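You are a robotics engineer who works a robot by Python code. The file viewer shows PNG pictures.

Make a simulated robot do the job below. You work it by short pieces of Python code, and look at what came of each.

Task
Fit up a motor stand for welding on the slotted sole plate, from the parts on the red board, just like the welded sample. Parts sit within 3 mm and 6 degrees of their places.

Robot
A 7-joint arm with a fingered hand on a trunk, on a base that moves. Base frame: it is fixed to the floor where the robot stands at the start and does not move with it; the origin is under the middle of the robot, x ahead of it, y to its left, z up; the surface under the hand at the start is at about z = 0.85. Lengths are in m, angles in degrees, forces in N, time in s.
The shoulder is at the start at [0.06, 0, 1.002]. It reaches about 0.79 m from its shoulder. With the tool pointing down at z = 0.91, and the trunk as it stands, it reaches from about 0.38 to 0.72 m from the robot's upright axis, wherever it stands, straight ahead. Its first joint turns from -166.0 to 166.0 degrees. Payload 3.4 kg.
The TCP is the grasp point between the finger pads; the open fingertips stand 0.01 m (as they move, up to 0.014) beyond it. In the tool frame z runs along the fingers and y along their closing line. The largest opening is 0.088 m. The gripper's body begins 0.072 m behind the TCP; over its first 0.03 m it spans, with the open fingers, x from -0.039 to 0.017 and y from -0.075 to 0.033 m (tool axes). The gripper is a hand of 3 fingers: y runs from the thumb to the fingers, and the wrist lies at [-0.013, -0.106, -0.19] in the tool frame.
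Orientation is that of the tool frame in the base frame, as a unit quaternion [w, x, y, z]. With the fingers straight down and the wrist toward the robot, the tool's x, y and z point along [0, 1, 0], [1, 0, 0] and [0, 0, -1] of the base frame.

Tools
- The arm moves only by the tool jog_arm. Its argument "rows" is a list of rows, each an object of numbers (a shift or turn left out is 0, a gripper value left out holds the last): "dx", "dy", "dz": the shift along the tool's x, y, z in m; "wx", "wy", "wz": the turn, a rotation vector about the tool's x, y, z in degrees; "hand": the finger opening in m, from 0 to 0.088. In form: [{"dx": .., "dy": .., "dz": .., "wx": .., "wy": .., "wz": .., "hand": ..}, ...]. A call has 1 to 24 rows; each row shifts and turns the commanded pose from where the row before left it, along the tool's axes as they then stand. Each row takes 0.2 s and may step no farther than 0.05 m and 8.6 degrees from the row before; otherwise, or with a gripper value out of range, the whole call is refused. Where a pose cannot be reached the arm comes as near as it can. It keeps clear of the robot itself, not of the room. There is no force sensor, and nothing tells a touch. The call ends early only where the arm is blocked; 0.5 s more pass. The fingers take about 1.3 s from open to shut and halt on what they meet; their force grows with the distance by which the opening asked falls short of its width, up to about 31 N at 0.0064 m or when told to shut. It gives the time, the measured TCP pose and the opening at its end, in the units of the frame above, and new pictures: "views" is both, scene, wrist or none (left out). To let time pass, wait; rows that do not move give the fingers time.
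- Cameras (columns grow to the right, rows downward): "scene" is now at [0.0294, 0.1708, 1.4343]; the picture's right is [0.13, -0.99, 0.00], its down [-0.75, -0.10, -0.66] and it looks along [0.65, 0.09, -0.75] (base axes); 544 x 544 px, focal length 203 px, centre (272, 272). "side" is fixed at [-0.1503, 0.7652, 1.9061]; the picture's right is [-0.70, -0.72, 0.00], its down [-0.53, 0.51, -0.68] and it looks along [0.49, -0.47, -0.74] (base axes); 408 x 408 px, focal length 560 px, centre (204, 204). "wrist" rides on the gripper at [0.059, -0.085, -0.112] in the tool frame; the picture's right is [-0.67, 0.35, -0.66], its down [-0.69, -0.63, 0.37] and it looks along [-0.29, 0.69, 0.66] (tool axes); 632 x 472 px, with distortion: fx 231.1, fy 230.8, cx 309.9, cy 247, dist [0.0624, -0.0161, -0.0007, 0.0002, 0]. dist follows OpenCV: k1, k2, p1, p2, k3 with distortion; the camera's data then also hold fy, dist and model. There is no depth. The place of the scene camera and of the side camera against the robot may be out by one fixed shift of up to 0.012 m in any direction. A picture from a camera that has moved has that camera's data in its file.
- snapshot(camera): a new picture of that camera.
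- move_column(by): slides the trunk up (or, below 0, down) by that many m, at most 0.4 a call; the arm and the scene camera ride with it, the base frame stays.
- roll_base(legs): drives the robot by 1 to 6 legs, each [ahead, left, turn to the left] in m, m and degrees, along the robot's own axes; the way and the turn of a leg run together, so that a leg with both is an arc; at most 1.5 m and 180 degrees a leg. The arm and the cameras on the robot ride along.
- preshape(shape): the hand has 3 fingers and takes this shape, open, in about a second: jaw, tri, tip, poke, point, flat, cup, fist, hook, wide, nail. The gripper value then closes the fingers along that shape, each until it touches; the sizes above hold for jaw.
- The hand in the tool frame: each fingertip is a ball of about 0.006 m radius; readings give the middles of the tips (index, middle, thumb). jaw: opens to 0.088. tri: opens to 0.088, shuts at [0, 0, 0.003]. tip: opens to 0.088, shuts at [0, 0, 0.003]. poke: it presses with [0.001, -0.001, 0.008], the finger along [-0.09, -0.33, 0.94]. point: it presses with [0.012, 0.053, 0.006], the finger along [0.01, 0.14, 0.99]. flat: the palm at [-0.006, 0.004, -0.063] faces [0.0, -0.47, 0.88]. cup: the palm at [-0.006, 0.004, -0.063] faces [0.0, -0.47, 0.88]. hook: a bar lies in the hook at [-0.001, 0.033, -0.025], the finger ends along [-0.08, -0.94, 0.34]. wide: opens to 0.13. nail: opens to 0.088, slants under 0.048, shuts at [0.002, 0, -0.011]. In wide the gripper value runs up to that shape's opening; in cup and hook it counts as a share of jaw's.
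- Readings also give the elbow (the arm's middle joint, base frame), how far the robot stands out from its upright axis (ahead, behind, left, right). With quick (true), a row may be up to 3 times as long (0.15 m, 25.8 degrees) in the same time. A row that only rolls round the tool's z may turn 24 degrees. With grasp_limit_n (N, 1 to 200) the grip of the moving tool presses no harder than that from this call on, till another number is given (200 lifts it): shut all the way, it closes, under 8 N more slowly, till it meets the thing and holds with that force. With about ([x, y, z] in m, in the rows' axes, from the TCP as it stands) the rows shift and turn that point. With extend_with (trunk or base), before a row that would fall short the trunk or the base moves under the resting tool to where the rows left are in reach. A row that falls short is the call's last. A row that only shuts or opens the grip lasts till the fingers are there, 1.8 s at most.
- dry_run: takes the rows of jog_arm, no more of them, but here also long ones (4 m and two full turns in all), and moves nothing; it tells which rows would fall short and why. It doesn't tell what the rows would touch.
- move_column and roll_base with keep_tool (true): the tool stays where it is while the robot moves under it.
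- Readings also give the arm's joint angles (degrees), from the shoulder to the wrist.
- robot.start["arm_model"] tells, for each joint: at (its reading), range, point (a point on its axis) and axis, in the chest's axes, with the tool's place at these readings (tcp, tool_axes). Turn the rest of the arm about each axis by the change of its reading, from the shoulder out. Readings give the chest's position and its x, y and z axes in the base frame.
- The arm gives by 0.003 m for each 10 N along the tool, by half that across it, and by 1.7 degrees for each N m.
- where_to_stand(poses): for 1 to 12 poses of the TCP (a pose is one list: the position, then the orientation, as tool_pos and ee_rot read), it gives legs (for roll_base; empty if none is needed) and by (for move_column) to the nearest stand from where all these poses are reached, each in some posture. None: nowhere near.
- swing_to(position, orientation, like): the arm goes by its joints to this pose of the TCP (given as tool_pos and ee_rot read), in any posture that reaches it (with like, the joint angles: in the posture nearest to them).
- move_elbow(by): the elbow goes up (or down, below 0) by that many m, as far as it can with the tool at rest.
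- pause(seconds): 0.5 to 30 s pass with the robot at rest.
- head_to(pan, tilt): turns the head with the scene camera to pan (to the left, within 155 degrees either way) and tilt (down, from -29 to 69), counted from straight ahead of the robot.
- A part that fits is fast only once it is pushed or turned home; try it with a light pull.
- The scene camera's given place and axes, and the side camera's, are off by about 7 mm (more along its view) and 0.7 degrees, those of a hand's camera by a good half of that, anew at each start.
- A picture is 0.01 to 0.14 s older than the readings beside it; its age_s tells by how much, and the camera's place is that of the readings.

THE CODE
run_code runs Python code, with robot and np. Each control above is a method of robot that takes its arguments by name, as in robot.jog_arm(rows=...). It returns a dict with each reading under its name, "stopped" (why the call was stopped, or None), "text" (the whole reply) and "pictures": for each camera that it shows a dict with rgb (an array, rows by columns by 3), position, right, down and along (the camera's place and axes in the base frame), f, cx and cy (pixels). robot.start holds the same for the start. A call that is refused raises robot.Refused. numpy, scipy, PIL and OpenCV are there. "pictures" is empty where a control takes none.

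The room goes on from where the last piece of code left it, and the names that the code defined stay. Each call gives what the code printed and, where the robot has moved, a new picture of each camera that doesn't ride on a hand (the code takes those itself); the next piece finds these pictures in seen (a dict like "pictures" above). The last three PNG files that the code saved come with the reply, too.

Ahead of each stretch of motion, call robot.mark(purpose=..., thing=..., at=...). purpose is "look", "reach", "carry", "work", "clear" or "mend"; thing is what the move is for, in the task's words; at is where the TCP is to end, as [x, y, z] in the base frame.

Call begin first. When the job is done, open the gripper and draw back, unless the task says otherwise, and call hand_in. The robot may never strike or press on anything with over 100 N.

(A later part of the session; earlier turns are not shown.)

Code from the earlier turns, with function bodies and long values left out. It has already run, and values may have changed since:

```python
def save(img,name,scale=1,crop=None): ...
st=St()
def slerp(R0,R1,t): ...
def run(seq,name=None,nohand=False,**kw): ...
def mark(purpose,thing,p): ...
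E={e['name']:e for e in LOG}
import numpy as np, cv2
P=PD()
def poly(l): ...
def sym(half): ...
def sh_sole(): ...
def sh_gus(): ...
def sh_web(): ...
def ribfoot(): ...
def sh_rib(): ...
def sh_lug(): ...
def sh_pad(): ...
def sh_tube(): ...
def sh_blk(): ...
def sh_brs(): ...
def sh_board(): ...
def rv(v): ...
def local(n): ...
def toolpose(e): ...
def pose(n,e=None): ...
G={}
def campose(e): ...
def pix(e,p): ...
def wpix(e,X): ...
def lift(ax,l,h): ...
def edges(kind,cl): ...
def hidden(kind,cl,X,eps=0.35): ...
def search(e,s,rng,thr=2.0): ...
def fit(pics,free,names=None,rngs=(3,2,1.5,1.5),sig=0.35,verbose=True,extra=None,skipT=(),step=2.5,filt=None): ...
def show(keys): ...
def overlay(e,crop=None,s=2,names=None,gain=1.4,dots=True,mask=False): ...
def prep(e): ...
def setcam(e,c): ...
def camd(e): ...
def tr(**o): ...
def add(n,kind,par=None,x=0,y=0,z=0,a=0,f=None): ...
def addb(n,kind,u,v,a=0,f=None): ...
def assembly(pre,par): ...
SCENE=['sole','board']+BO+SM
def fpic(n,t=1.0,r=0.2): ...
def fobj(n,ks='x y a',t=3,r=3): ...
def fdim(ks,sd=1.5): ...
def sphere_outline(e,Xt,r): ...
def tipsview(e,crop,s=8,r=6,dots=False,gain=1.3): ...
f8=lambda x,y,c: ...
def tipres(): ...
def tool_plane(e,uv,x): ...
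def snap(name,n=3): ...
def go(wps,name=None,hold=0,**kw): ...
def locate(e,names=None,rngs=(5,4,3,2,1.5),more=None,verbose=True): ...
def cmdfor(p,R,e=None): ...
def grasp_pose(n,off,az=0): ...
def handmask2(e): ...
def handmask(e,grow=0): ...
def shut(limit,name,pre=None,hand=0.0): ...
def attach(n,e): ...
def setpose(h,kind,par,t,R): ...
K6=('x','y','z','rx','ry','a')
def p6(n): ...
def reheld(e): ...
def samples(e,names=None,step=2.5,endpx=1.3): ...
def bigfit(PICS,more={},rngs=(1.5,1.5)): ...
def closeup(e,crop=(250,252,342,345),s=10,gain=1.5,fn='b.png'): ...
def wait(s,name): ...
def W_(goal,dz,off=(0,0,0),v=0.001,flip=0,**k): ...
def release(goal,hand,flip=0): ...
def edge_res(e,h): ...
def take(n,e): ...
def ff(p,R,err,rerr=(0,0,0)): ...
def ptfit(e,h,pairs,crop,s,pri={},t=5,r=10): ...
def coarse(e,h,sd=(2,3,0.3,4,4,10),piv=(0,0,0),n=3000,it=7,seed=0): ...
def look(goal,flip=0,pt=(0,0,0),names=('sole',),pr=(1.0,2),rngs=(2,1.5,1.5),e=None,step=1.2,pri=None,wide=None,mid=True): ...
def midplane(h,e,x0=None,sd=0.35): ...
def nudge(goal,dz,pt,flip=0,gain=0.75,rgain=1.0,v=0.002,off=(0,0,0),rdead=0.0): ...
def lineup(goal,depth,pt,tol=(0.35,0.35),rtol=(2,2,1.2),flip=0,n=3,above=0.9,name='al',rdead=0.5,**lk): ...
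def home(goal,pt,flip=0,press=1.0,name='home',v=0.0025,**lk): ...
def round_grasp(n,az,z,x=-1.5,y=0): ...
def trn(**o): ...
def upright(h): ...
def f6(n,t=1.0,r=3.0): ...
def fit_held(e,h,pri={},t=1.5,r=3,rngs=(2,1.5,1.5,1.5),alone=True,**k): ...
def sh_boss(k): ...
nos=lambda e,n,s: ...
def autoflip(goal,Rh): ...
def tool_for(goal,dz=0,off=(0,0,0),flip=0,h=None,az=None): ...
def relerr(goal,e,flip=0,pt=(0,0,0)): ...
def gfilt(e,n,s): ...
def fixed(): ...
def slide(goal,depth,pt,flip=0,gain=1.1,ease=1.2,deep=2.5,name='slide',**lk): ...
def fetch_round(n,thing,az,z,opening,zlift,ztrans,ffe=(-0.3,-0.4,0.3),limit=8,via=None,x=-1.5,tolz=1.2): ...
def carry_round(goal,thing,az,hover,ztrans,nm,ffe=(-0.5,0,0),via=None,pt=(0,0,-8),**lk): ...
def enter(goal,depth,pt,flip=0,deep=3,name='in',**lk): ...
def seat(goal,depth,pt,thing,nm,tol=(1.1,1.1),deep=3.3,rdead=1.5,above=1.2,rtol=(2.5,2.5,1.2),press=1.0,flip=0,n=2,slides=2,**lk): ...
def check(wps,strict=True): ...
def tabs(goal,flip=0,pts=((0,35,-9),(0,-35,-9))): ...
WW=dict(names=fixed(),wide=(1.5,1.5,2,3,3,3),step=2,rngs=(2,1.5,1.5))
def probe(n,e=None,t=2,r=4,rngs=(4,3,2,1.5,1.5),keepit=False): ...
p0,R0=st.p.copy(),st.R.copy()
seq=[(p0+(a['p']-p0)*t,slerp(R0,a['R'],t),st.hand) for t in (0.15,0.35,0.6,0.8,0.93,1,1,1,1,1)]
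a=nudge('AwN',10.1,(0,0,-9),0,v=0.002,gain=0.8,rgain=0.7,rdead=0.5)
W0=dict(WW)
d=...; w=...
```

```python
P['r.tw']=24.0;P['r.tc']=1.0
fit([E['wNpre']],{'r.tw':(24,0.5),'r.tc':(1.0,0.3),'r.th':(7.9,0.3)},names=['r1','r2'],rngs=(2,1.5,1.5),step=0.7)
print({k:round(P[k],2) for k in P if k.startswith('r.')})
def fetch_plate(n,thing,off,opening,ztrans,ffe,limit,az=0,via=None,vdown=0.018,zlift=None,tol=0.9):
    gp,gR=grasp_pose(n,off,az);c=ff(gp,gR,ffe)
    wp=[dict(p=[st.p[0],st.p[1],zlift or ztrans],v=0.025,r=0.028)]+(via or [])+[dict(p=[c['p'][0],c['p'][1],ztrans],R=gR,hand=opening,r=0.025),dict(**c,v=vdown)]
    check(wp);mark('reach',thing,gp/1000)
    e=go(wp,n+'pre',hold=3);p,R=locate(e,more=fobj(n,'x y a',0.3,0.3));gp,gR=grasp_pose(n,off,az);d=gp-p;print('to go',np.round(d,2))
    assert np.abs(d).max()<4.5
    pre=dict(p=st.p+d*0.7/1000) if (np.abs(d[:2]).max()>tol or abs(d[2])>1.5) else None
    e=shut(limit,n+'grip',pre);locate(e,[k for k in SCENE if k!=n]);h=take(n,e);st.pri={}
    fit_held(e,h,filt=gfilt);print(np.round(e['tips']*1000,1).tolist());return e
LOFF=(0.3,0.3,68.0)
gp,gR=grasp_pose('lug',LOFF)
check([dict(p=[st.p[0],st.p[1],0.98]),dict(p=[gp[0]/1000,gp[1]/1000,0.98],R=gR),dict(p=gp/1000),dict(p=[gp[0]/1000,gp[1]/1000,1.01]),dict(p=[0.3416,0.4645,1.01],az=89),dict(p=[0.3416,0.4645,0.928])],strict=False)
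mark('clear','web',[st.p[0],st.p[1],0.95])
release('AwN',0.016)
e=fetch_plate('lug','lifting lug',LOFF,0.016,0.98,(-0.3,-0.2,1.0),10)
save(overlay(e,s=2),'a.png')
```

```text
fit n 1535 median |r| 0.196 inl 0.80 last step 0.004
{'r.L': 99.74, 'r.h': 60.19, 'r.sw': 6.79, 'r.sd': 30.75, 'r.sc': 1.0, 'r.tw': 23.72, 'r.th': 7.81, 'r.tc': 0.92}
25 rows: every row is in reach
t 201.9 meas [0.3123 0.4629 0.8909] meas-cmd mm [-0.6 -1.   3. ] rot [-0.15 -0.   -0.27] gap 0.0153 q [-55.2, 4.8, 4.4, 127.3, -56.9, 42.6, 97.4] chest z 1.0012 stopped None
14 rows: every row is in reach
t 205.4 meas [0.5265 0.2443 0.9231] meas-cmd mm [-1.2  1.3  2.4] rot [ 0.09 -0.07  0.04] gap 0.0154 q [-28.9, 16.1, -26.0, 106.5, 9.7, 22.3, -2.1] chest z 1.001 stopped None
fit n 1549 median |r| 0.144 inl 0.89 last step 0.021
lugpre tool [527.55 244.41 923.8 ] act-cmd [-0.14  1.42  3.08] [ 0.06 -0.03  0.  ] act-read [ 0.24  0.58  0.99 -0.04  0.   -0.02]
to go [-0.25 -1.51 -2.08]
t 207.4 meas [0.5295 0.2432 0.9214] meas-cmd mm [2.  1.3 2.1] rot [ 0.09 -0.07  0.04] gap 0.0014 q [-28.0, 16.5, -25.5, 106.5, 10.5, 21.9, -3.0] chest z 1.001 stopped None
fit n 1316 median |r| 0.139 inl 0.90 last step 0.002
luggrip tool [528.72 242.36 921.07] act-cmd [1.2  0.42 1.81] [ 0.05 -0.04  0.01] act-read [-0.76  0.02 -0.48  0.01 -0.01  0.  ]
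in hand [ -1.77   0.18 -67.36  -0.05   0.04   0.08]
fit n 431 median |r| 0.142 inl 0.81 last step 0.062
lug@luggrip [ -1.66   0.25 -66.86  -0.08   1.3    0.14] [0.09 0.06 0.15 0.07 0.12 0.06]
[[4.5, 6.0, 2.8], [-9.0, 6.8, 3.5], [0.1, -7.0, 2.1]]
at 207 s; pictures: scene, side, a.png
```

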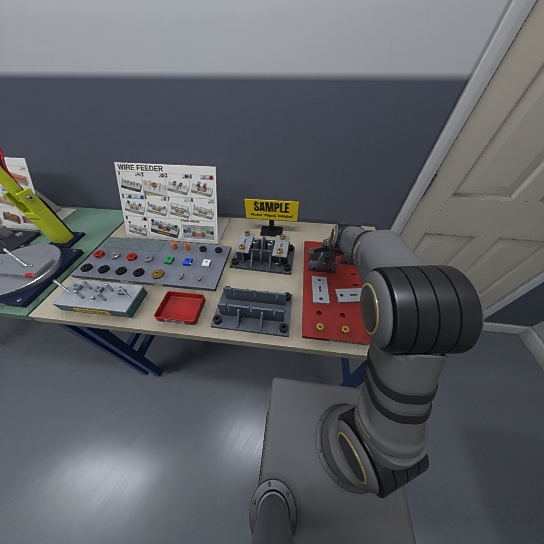

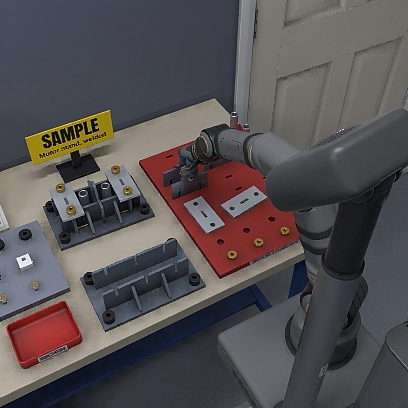

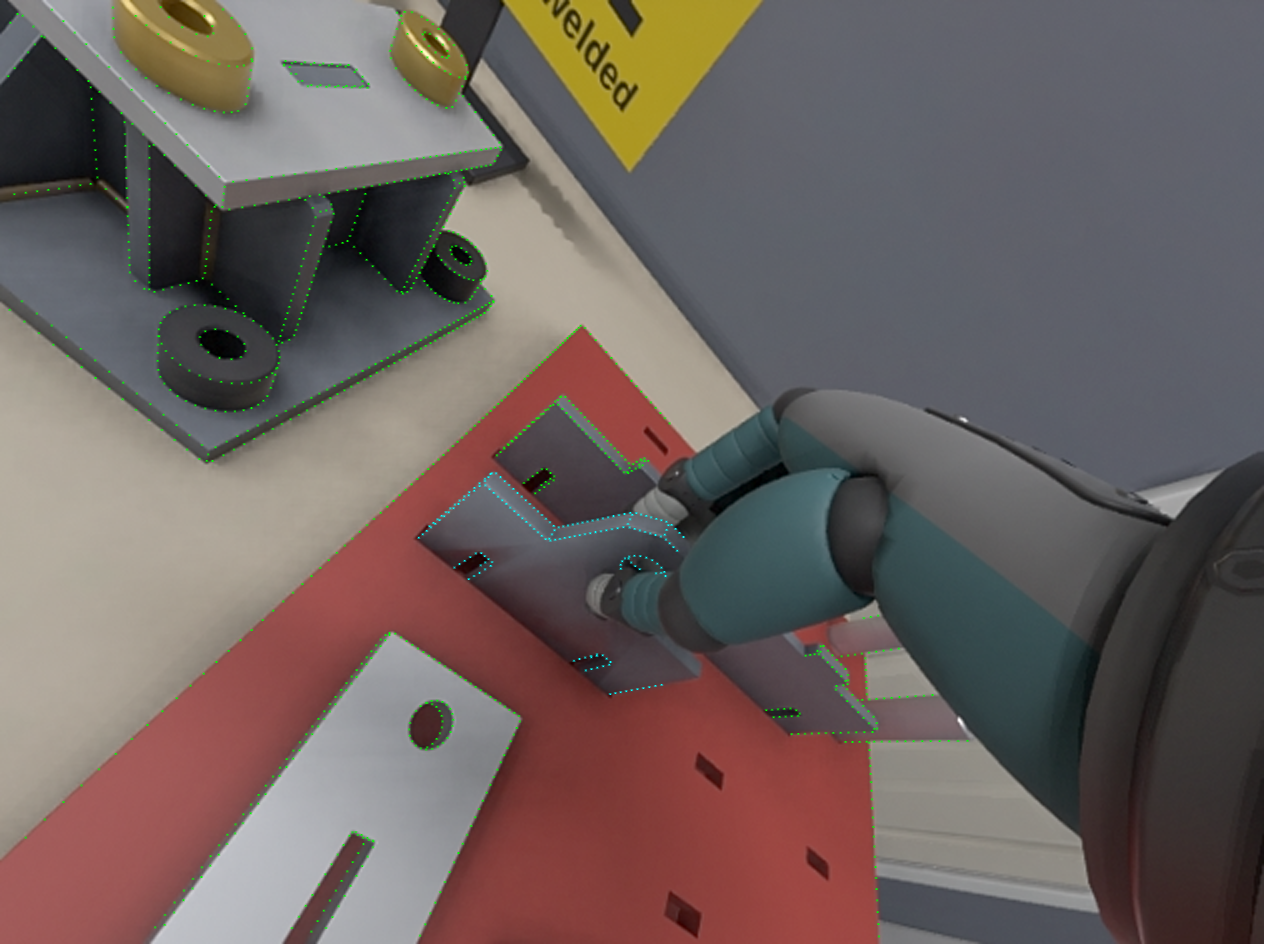

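```python
def carry_plate(goal,thing,hover,ztrans,nm,ffe=(0,0,0),pt=(0,0,0),flip=0,off=(0,0,0),via=None,up=0.016,level=True,**lk):
    p,R=tool_for(goal,hover,off=off,flip=flip);c=ff(p,R,ffe)
    wp=[dict(p=st.p+[0,0,up],v=0.007),dict(p=[st.p[0],st.p[1],ztrans],v=0.025,r=0.025)]+(via or [])+[dict(p=[c['p'][0],c['p'][1],ztrans],R=c['R'],v=0.04,r=0.015),dict(**c,v=0.010)]
    check(wp);mark('carry',thing,tool_for(goal,flip=flip)[0]/1000)
    e=go(wp,nm+'hov',hold=5);return look(goal,flip,pt,**lk)
WW=dict(names=fixed(),wide=(1.5,1.5,2,3,3,4),step=1.2,rngs=(2,1.5,1.5));W0=dict(WW);W0.pop('wide')
d,w=carry_plate('Alug','lifting lug',68,1.018,'lug',ffe=(-0.5,0.8,0.5),**WW);print(np.round(st.e['tips']*1000,1).tolist())
save(overlay(st.e,s=2),'a.png');save(overlay(st.e,crop=(180,200,380,400),s=6),'b.png')
```

```text
19 rows: every row is in reach
t 212.5 meas [0.3418 0.4667 0.9956] meas-cmd mm [-0.7  2.8  1. ] rot [-0.27 -0.05 -0.14] gap 0.0019 q [-39.5, 3.2, -12.2, 107.3, 41.4, 57.1, -81.2] chest z 1.001 stopped None
lughov tool [341.89 466.26 995.75] act-cmd [-0.54  2.39  1.15] [-0.15 -0.07 -0.1 ] med 0.19
coarse [ -1.16  -1.69 -67.05  -1.6    0.42  -2.29] score 0.63
fit n 511 median |r| 0.172 inl 0.86 last step 0.014
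in hand [ -1.4   -1.89 -67.44  -1.46   1.08  -1.58] sd [0.05 0.04 0.11 0.04 0.05 0.05] pinch plane -0.16 | off [ 2.16  1.67 68.07] rot [ 0.09 -1.45 -1.83]
[[4.3, 7.4, 3.3], [-9.9, 6.9, 2.8], [0.1, -7.0, 2.1]]
at 213 s; pictures: scene, side, a.png, b.png
```

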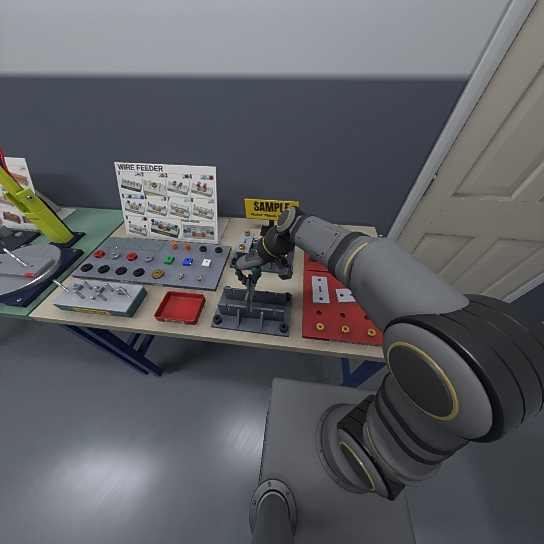

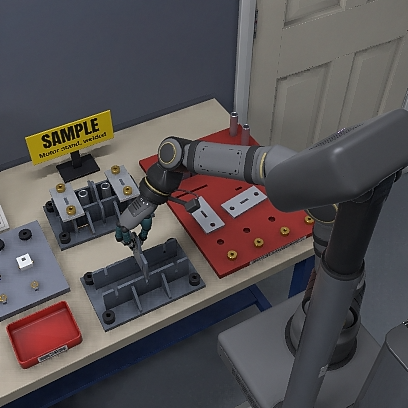

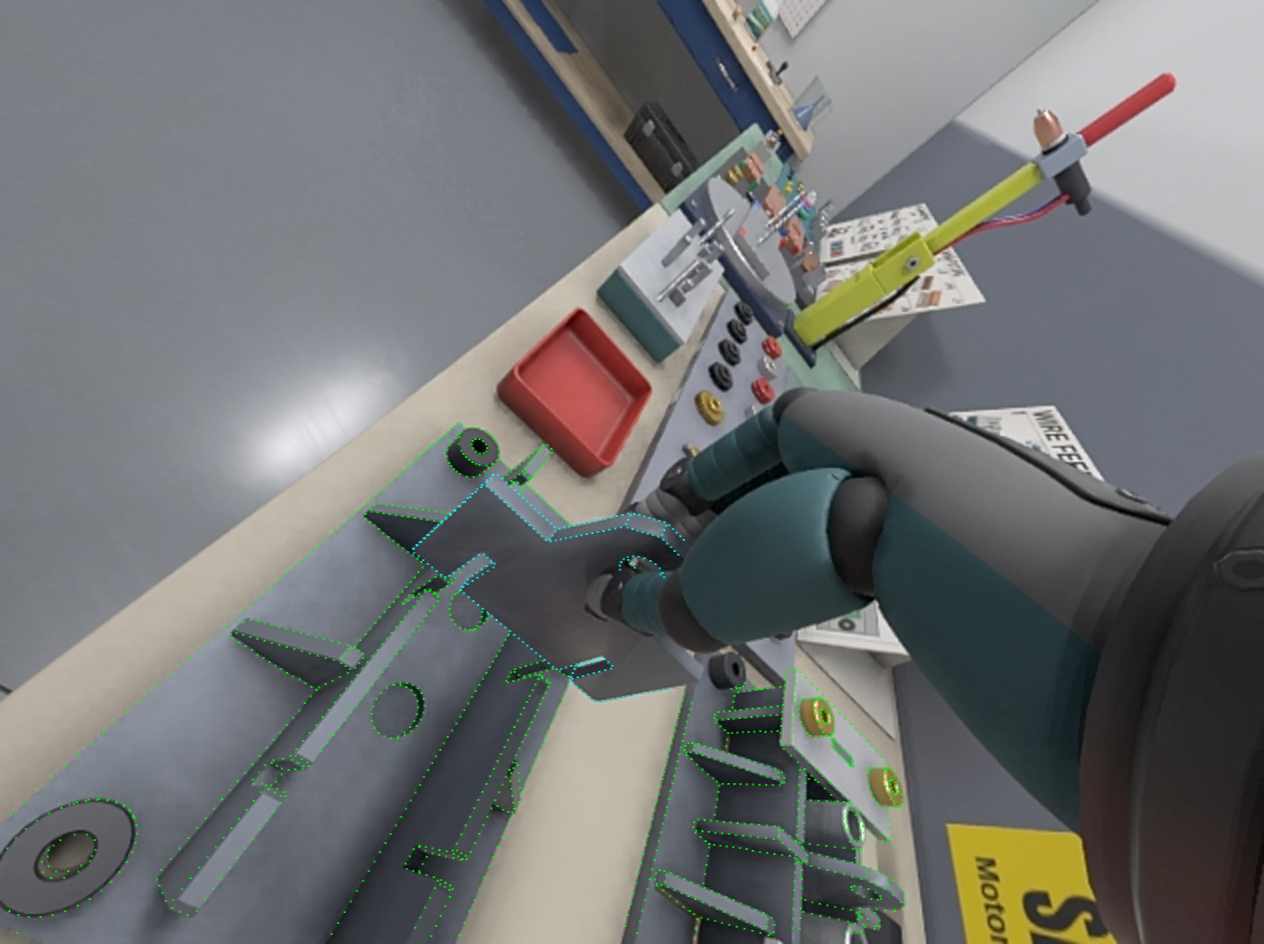

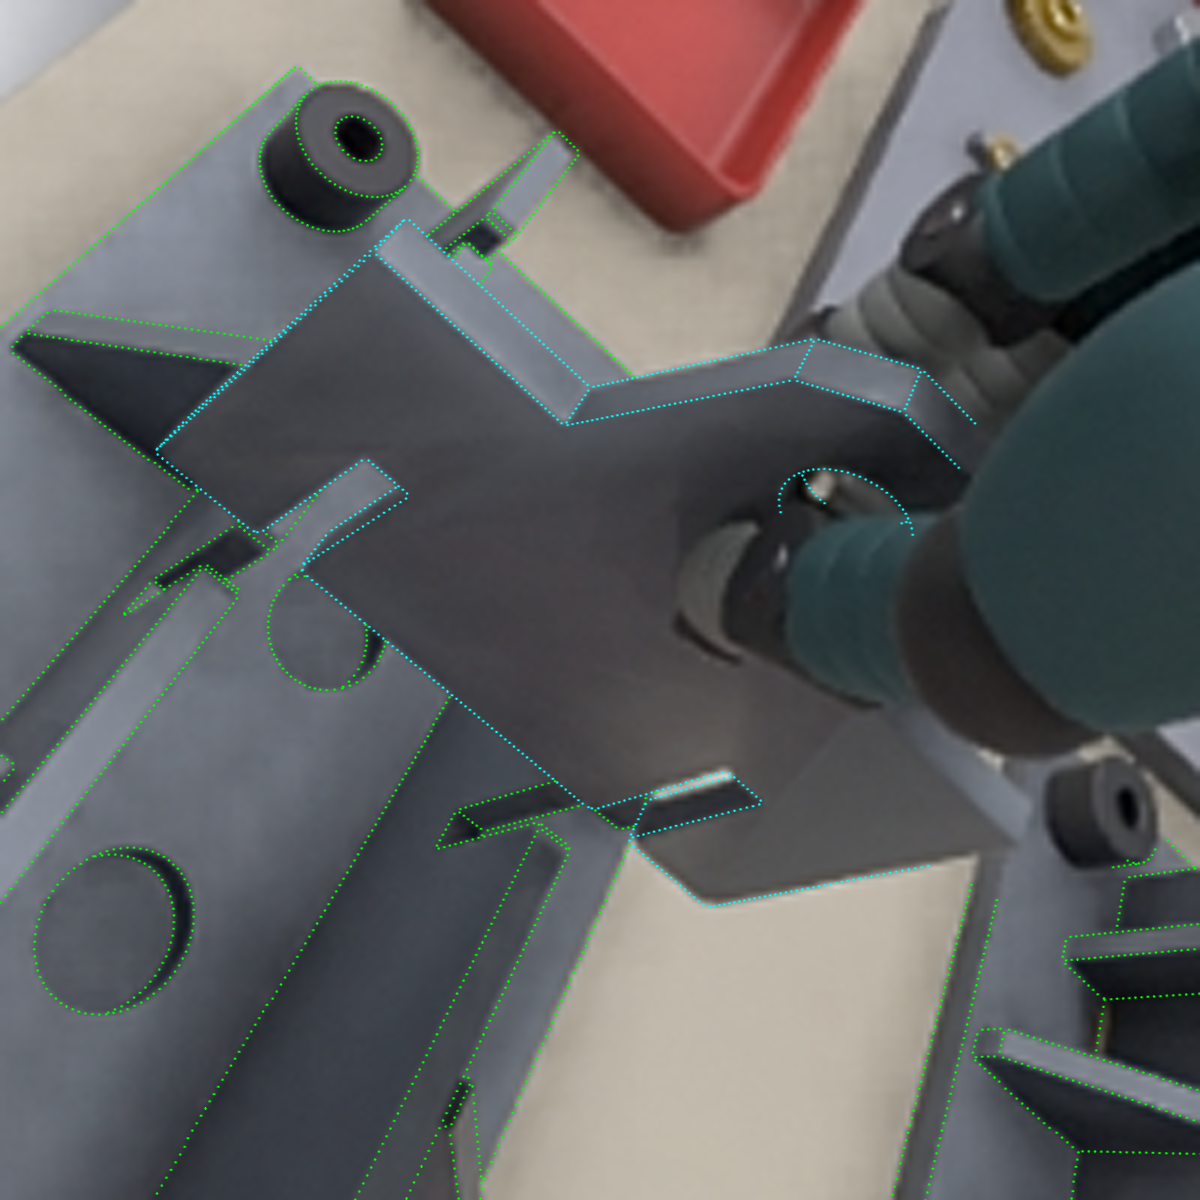

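```python
def slots(goal,flip=0): print('   slots',[np.round(relerr(goal,st.e,flip,p)[0],2) for p in((0,30,0),(0,-30,0))])
go([nudge('Alug',61.5,(0,0,0),0,gain=0.75,rgain=0.9,v=0.003,rdead=0.5)],'lugal',hold=3)
d,w=look('Alug',**W0);slots('Alug')
if np.abs(d[:2]).max()<1.2 and np.abs(w).max()<1.5:
    mark('work','lifting lug',tool_for('Alug')[0]/1000)
    a=nudge('Alug',58,(0,0,0),0,gain=0.6,rgain=0,v=0.002)
    go([a,dict(p=a['p']-[0,0,0.025],v=0.005)],'lugin',hold=2);d,w=look('Alug',**W0);slots('Alug')
save(overlay(st.e,crop=(180,200,380,400),s=6),'b.png')
```

```text
t 213.8 meas [0.3441 0.4636 0.989 ] meas-cmd mm [1.8 1.  0.9] rot [ 0.14 -0.16 -0.15] gap 0.002 q [-38.7, 4.7, -12.5, 106.9, 42.9, 58.7, -83.9] chest z 1.001 stopped None
lugal tool [342.31 464.65 989.08] act-cmd [-0.02  2.06  1.02] [-0.   -0.27 -0.21] med 0.20
fit n 527 median |r| 0.174 inl 0.87 last step 0.020
in hand [ -1.42  -1.2  -67.55  -1.04   1.19  -0.5 ] sd [0.05 0.04 0.11 0.04 0.05 0.04] pinch plane -0.07 | off [ 0.6   0.24 61.28] rot [0.13 0.09 0.78]
   slots [array([ 0.6 , -0.17, 61.32]), array([ 0.6 ,  0.65, 61.23])]
t 215.7 meas [0.3428 0.4632 0.9611] meas-cmd mm [0.8 0.8 1.3] rot [ 0.14 -0.16 -0.27] gap 0.002 q [-38.1, 6.6, -12.1, 110.2, 45.7, 55.3, -88.5] chest z 1.001 stopped None
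lugin tool [342.76 463.28 960.79] act-cmd [0.79 0.83 1.01] [ 0.04 -0.25 -0.24] med 0.23
fit n 454 median |r| 0.135 inl 0.84 last step 0.062
in hand [ -0.81  -0.01 -67.8    0.06   0.8   -0.15] sd [0.05 0.05 0.12 0.04 0.05 0.05] pinch plane 0.10 | off [-0.17 -0.48 32.78] rot [0.55 1.21 1.11]
   slots [array([-0.15, -1.07, 33.41]), array([-0.18,  0.1 , 32.15])]
at 216 s; pictures: scene, side, b.png
```

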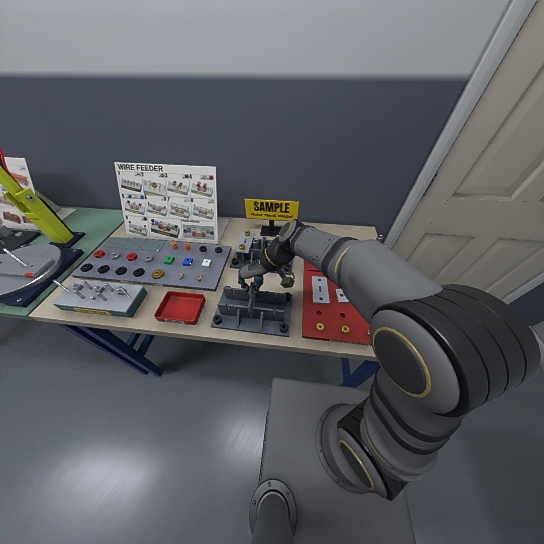

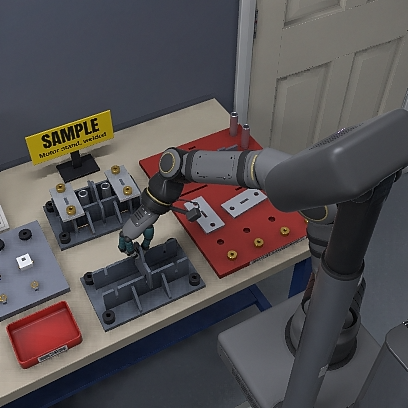

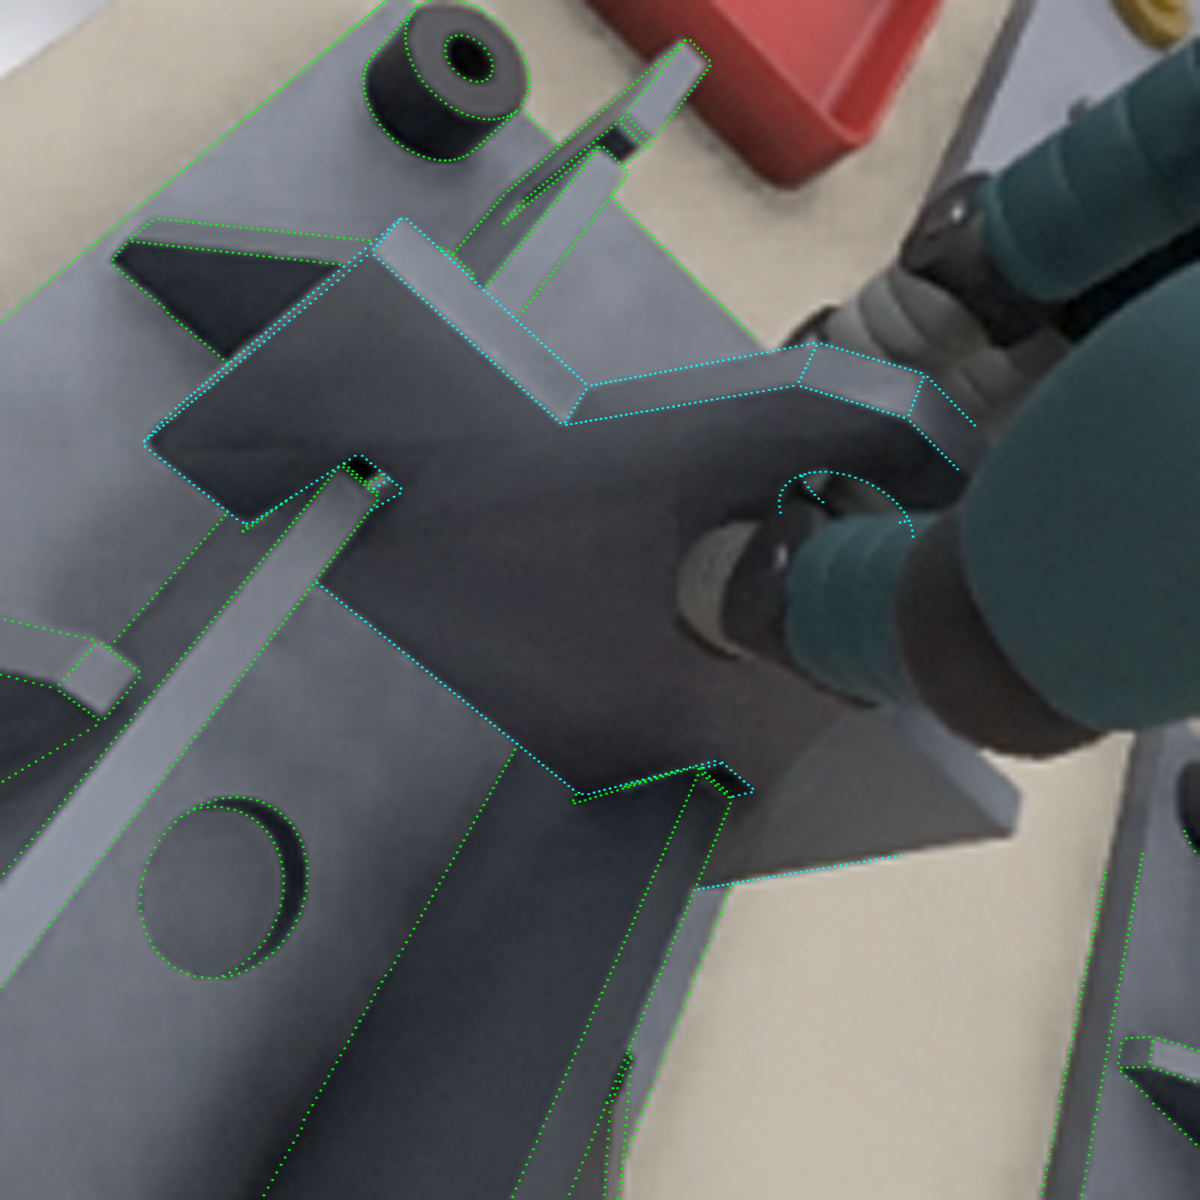

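```python
a=nudge('Alug',31,(0,0,30),0,gain=0.8,rgain=0.7,v=0.001,rdead=0.5)
go([a,dict(p=a['p']-[0,0,0.007],v=0.0022)],'lugin',hold=1);d,w=look('Alug',**W0);slots('Alug')
if d[2]<27 and np.abs(w).max()<2.5:
    a=nudge('Alug',3,(0,0,30),0,gain=0.5,rgain=0,v=0.005)
    go([a,dict(p=a['p']-[0,0,0.0042],v=0.002)],'lughome',hold=2);d,w=look('Alug',**W0);slots('Alug')
save(overlay(st.e,crop=(180,200,380,400),s=6),'b.png')
```

```text
t 217.3 meas [0.3417 0.4637 0.9535] meas-cmd mm [0.7 0.4 2.5] rot [0.04 0.04 0.15] gap 0.0021 q [-38.4, 6.5, -11.8, 111.6, 45.7, 53.2, -88.7] chest z 1.001 stopped None
lugin_2 tool [340.94 463.96 953.6 ] act-cmd [-0.11  0.63  2.58] [-0.06  0.    0.07] med 0.23
fit n 440 median |r| 0.158 inl 0.85 last step 0.039
in hand [ -0.39  -0.97 -67.48  -0.96   0.2   -0.86] sd [0.05 0.05 0.12 0.04 0.05 0.05] pinch plane -0.16 | off [-0.33  0.02 25.89] rot [ 0.66 -0.4  -0.08]
   slots [array([-0.33,  0.07, 25.68]), array([-0.33, -0.02, 26.1 ])]
t 219.2 meas [0.3416 0.4645 0.9262] meas-cmd mm [0.3 1.1 2.3] rot [ 0.17 -0.06  0.04] gap 0.0014 q [-37.7, 9.0, -11.1, 113.8, 48.9, 50.1, -93.2] chest z 1.0011 stopped None
lughome tool [341.23 464.56 927.01] act-cmd [-0.08  1.08  3.08] [ 0.   -0.07  0.01] med 0.25
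fit n 337 median |r| 0.147 inl 0.86 last step 0.029
in hand [ -1.87  -0.75 -67.31  -0.39   1.69  -0.64] sd [0.16 0.07 0.19 0.09 0.18 0.09] pinch plane 0.04 | off [-0.16 -0.78 -0.56] rot [-0.77  0.09  0.09]
   slots [array([-0.16, -0.82, -0.51]), array([-0.16, -0.73, -0.6 ])]
at 219 s; pictures: scene, side, b.png
```

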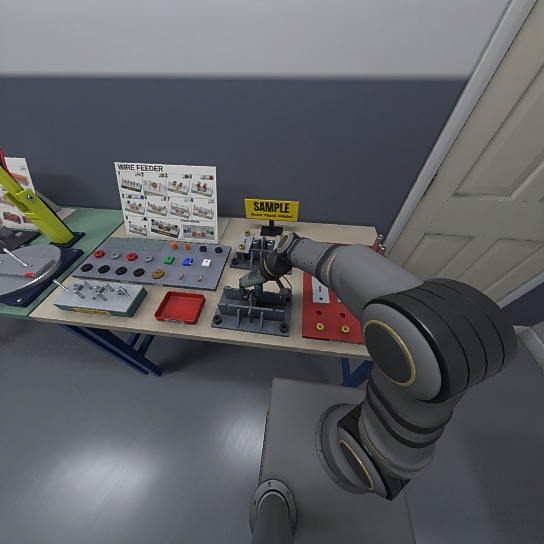

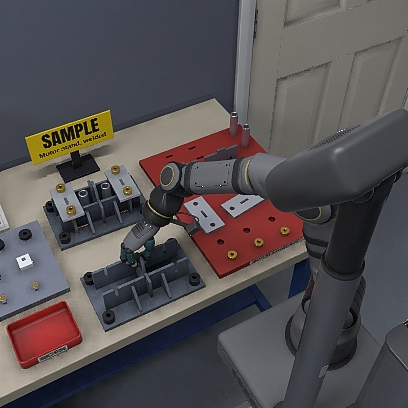

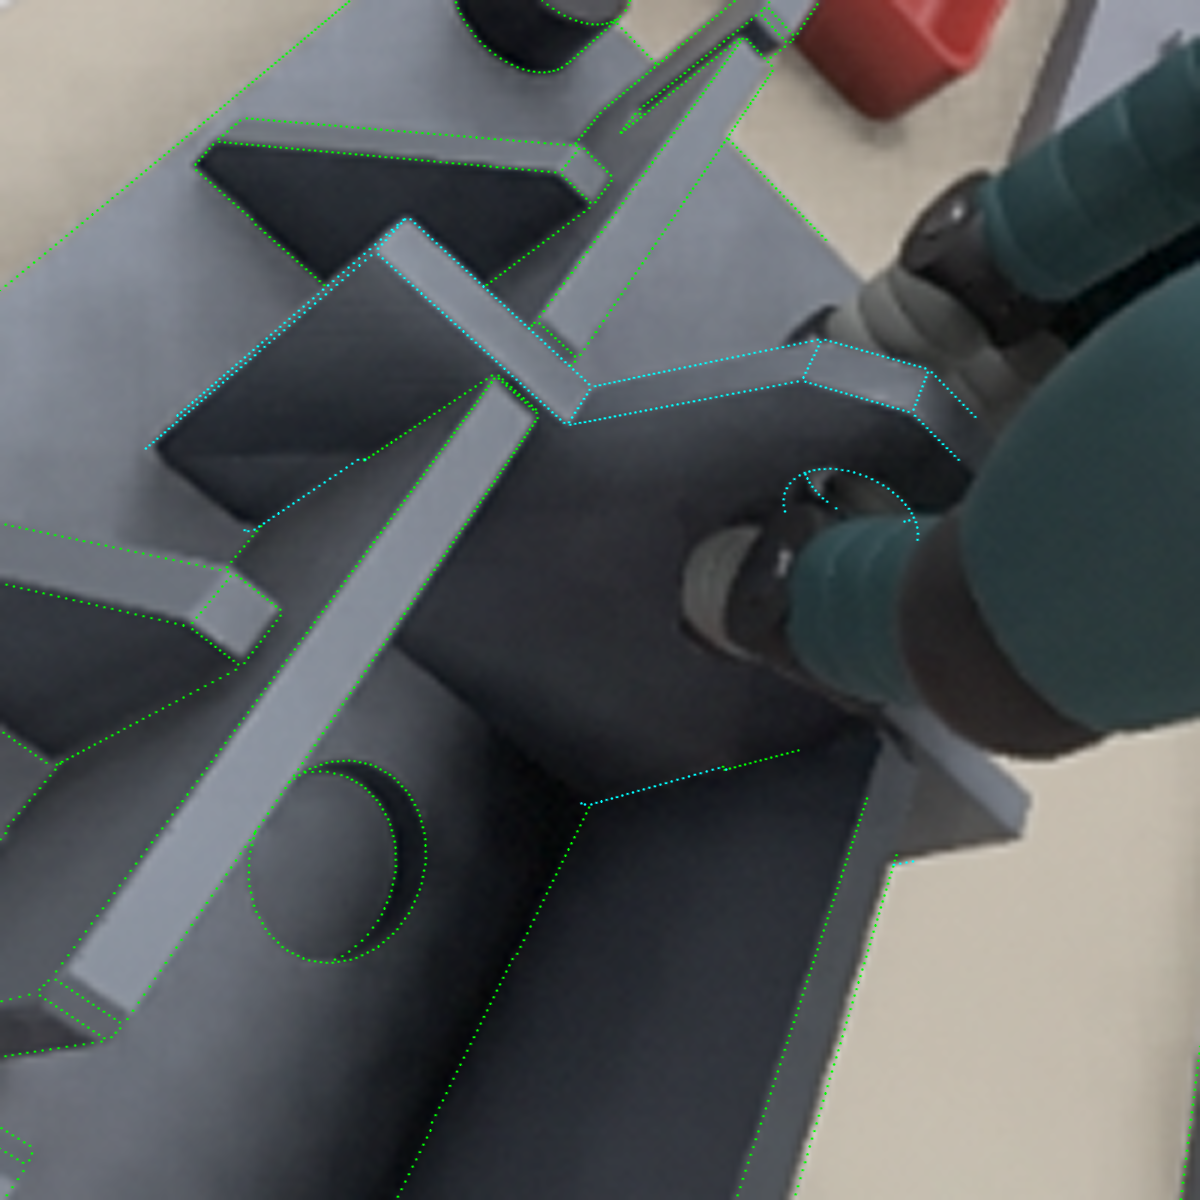

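```python
ROFF=(0.3,0.3,56.0)
mark('clear','lifting lug',[st.p[0],st.p[1],0.985])
release('Alug',0.016)
e=fetch_plate('r1','rib',ROFF,0.016,0.965,(-0.3,0.0,1.5),10,zlift=0.992)
save(overlay(e,s=2),'a.png')
```

```text
t 220.8 meas [0.3421 0.4636 0.9246] meas-cmd mm [0.7 0.2 0.7] rot [0.04 0.04 0.15] gap 0.0144 q [-37.6, 9.2, -11.1, 114.0, 49.1, 50.0, -93.7] chest z 1.001 stopped None
17 rows: every row is in reach
t 224.9 meas [0.5775 0.2432 0.9098] meas-cmd mm [-0.1  0.4  1.6] rot [-0.02  0.16 -0.02] gap 0.0144 q [-32.4, 29.9, -34.9, 93.4, 29.4, 26.5, -15.7] chest z 1.0012 stopped None
fit n 1208 median |r| 0.138 inl 0.88 last step 0.008
r1pre tool [577.32 242.93 909.51] act-cmd [-0.36  0.16  1.29] [ 0.03  0.09 -0.21] act-read [ 0.22  0.13 -0.11  0.06 -0.1  -0.07]
to go [-0.02 -0.07  0.21]
t 227.2 meas [0.577  0.2432 0.9096] meas-cmd mm [-0.7  0.5  1.4] rot [ 0.07  0.09 -0.27] gap 0.0 q [-32.8, 29.8, -35.2, 93.6, 29.2, 26.3, -15.4] chest z 1.0021 stopped None
fit n 1019 median |r| 0.146 inl 0.89 last step 0.003
r1grip tool [576.38 243.83 909.66] act-cmd [-1.29  1.06  1.44] [ 0.02  0.01 -0.25] act-read [ 0.16  1.11 -0.27  0.03 -0.11  0.05]
in hand [  0.64  -1.28 -55.94  -0.02  -0.01   0.29]
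fit n 264 median |r| 0.252 inl 0.73 last step 0.602
r1@r1grip [ -1.13  -0.2  -54.45   1.07   2.27   0.1 ] [0.17 0.09 0.22 0.1  0.24 0.12]
[[4.7, 4.5, 3.9], [-8.7, 5.9, 3.6], [0.2, -8.3, 3.4]]
at 227 s; pictures: scene, side, a.png
```

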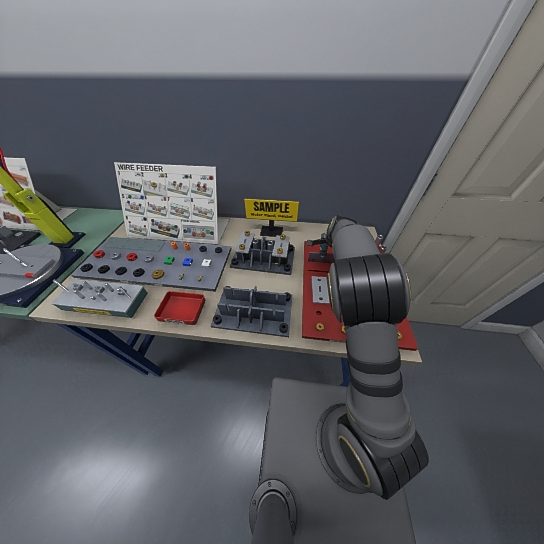

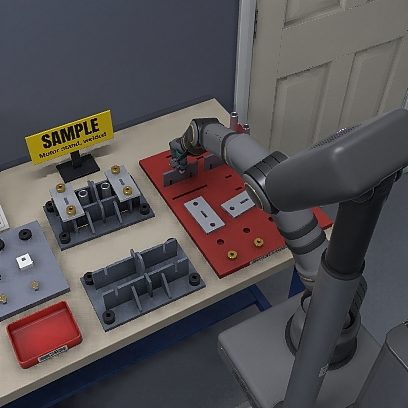

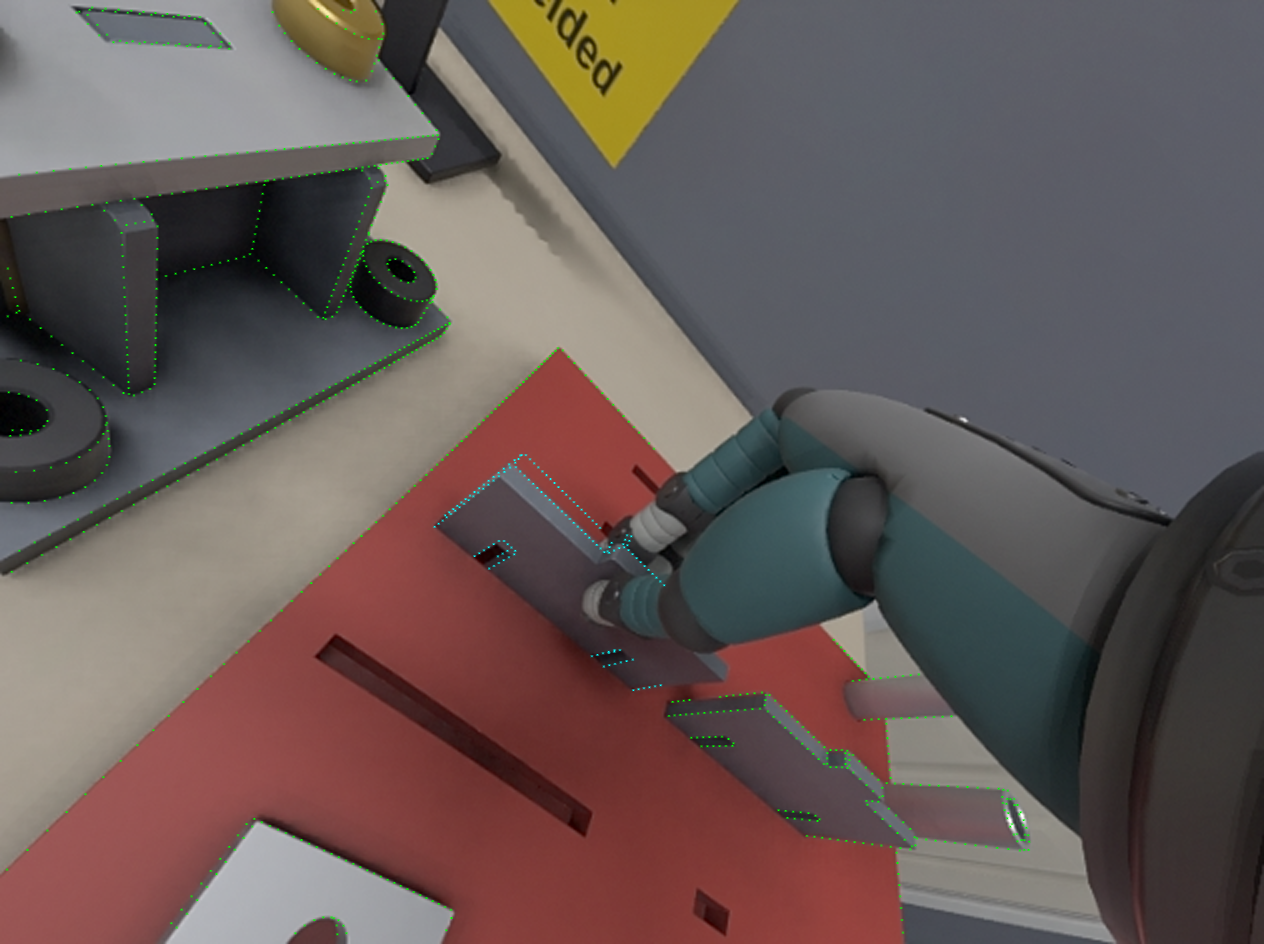

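```python
h=st.held;coarse(e,h,(1.5,1,0.7,1.5,3,2));fit_held(e,h,filt=gfilt);print(np.median(np.abs(G['res'][1])))
save(overlay(e,crop=(180,200,380,400),s=6),'a.png')
WW=dict(names=fixed(),wide=(1.5,1.5,1.5,3,3,4),step=1.0,rngs=(2,1.5,1.5));W0=dict(WW);W0.pop('wide')
if np.median(np.abs(G['res'][1]))<0.2:
    d,w=carry_plate('ArL','rib',68,1.03,'r1',ffe=(-0.5,2.0,1.0),**WW);print(np.round(st.e['tips']*1000,1).tolist())
    save(overlay(st.e,crop=(180,200,380,400),s=6),'b.png')
```

```text
coarse [  4.26  -2.57 -53.7   -2.15  -3.19  -3.41] score 0.35
fit n 348 median |r| 0.211 inl 0.71 last step 0.260
r1@r1grip [  2.73  -2.38 -48.76  -2.84  -4.36  -1.32] [0.09 0.06 0.18 0.09 0.07 0.07]
0.21131708446169317
at 227 s; pictures: a.png
```

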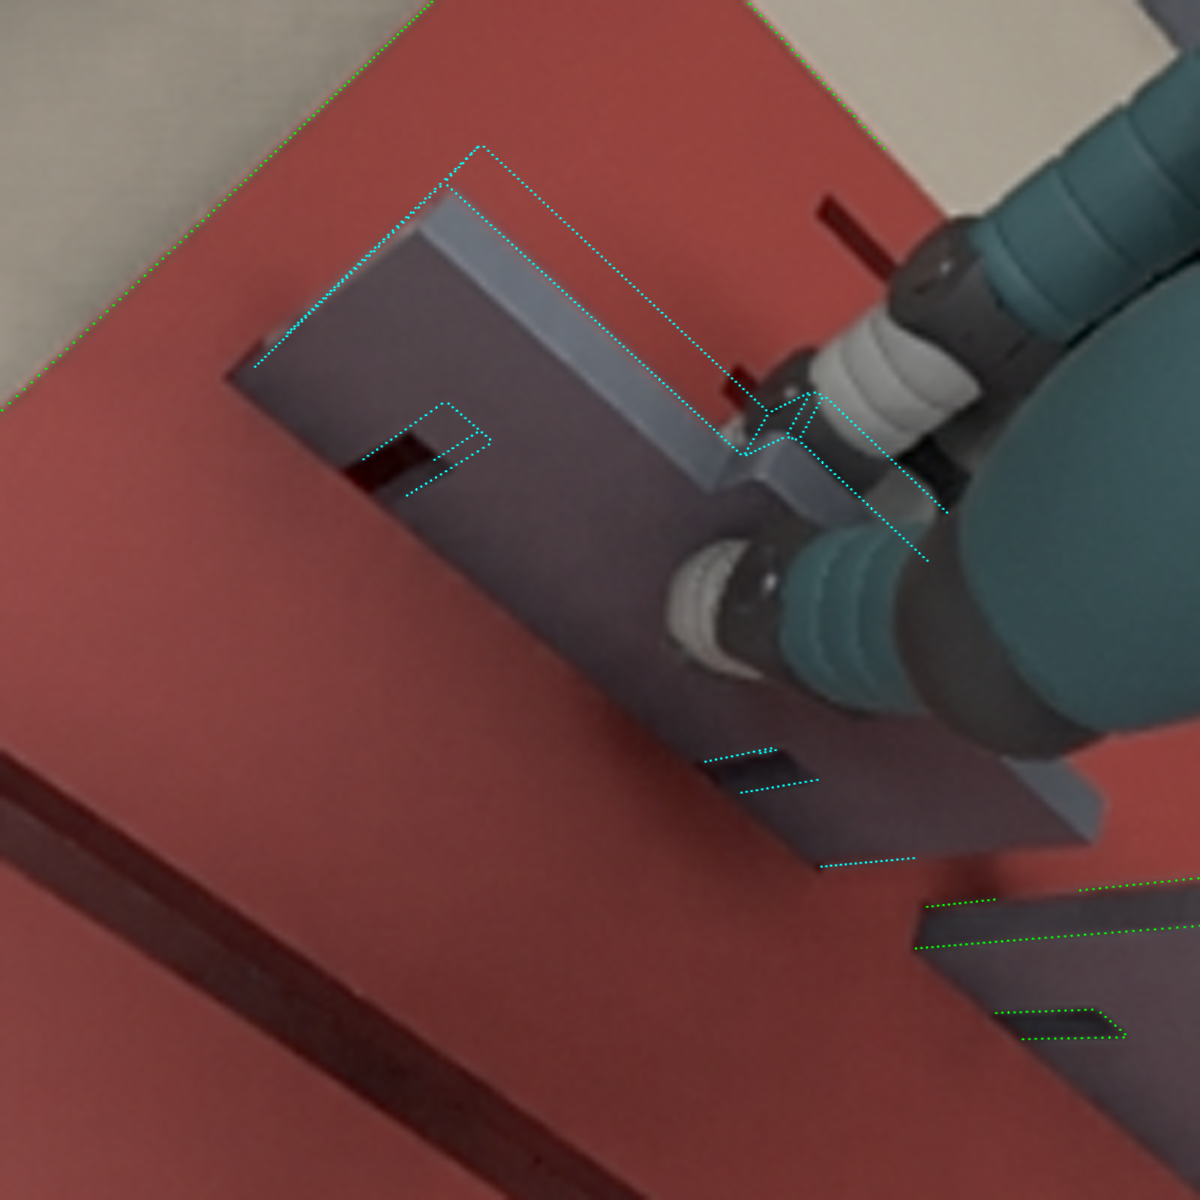

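```python
for k,v in zip(K6,(0.9,-1.28,-55.94,0,-2.8,0.29)): P[h+'.'+k]=v
fit_held(e,h,filt=gfilt,t=0.7,r=1.5,pri={'z':(-55.9,0.3)});print(np.median(np.abs(G['res'][1])))
save(overlay(e,crop=(180,200,380,400),s=6),'a.png')
```

```text
fit n 343 median |r| 0.089 inl 0.87 last step 0.013
r1@r1grip [  0.91  -0.58 -55.44   0.01  -3.64   0.41] [0.12 0.07 0.14 0.08 0.14 0.07]
0.08922592202999623
at 227 s; pictures: a.png
```

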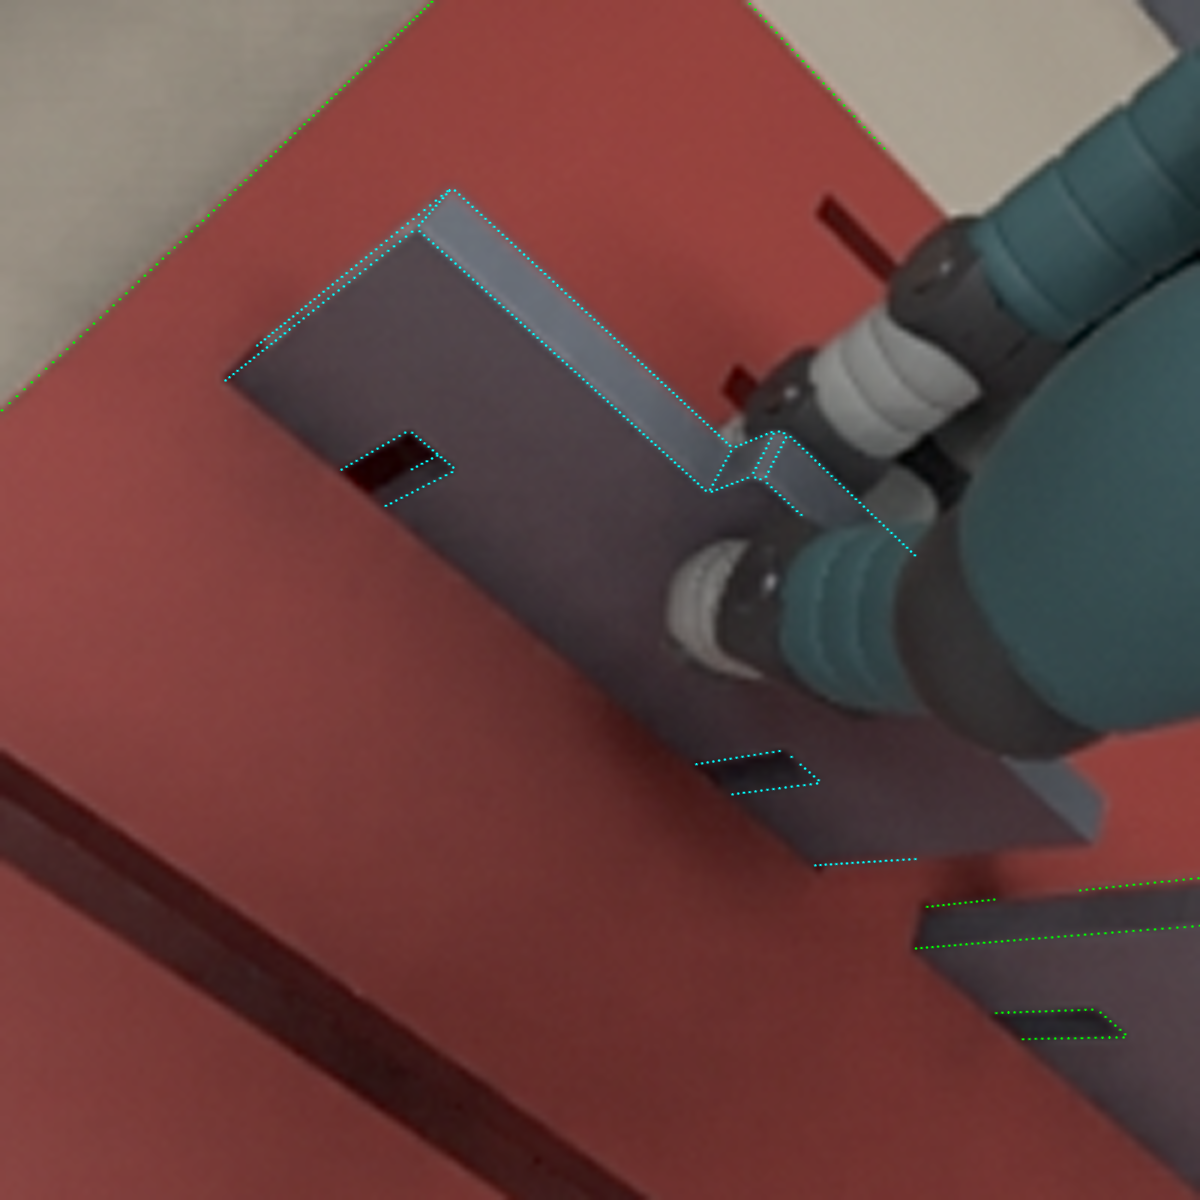

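```python
for k,v in zip(K6,(-0.8,-0.6,-55.6,0,-1.5,0.3)): P[h+'.'+k]=v
WW['wide']=(1.5,1.5,1.0,3,3,4)
d,w=carry_plate('ArL','rib',68,1.03,'r1',ffe=(-0.5,2.0,1.0),**WW);print(np.round(st.e['tips']*1000,1).tolist());slots('ArL')
save(overlay(st.e,crop=(180,200,380,400),s=6),'b.png')
```

```text
22 rows: every row is in reach
t 233.7 meas [0.3438 0.5372 0.9843] meas-cmd mm [1.1 2.4 1.5] rot [ 0.12 -0.08 -0.1 ] gap 0.0 q [-49.7, 12.8, -13.5, 97.0, 38.9, 53.2, -71.0] chest z 1.0019 stopped None
r1hov tool [343.28 537.43 984.41] act-cmd [0.61 2.67 1.62] [-0.09 -0.1  -0.24] med 0.22
coarse [ -1.44  -0.42 -56.66   0.41  -0.16   7.95] score 0.70
fit n 538 median |r| 0.101 inl 0.93 last step 0.006
in hand [ -2.24   1.   -56.44   1.49   0.48   8.37] sd [0.05 0.04 0.11 0.04 0.05 0.04] pinch plane -1.86 | off [-0.42 -0.85 67.83] rot [-1.95  1.55  7.8 ]
[[5.7, 4.9, 4.3], [-10.0, 6.4, 3.0], [0.2, -8.3, 3.4]]
   slots [array([-0.14, -4.91, 68.7 ]), array([-0.71,  3.2 , 66.95])]
at 234 s; pictures: scene, side, b.png
```

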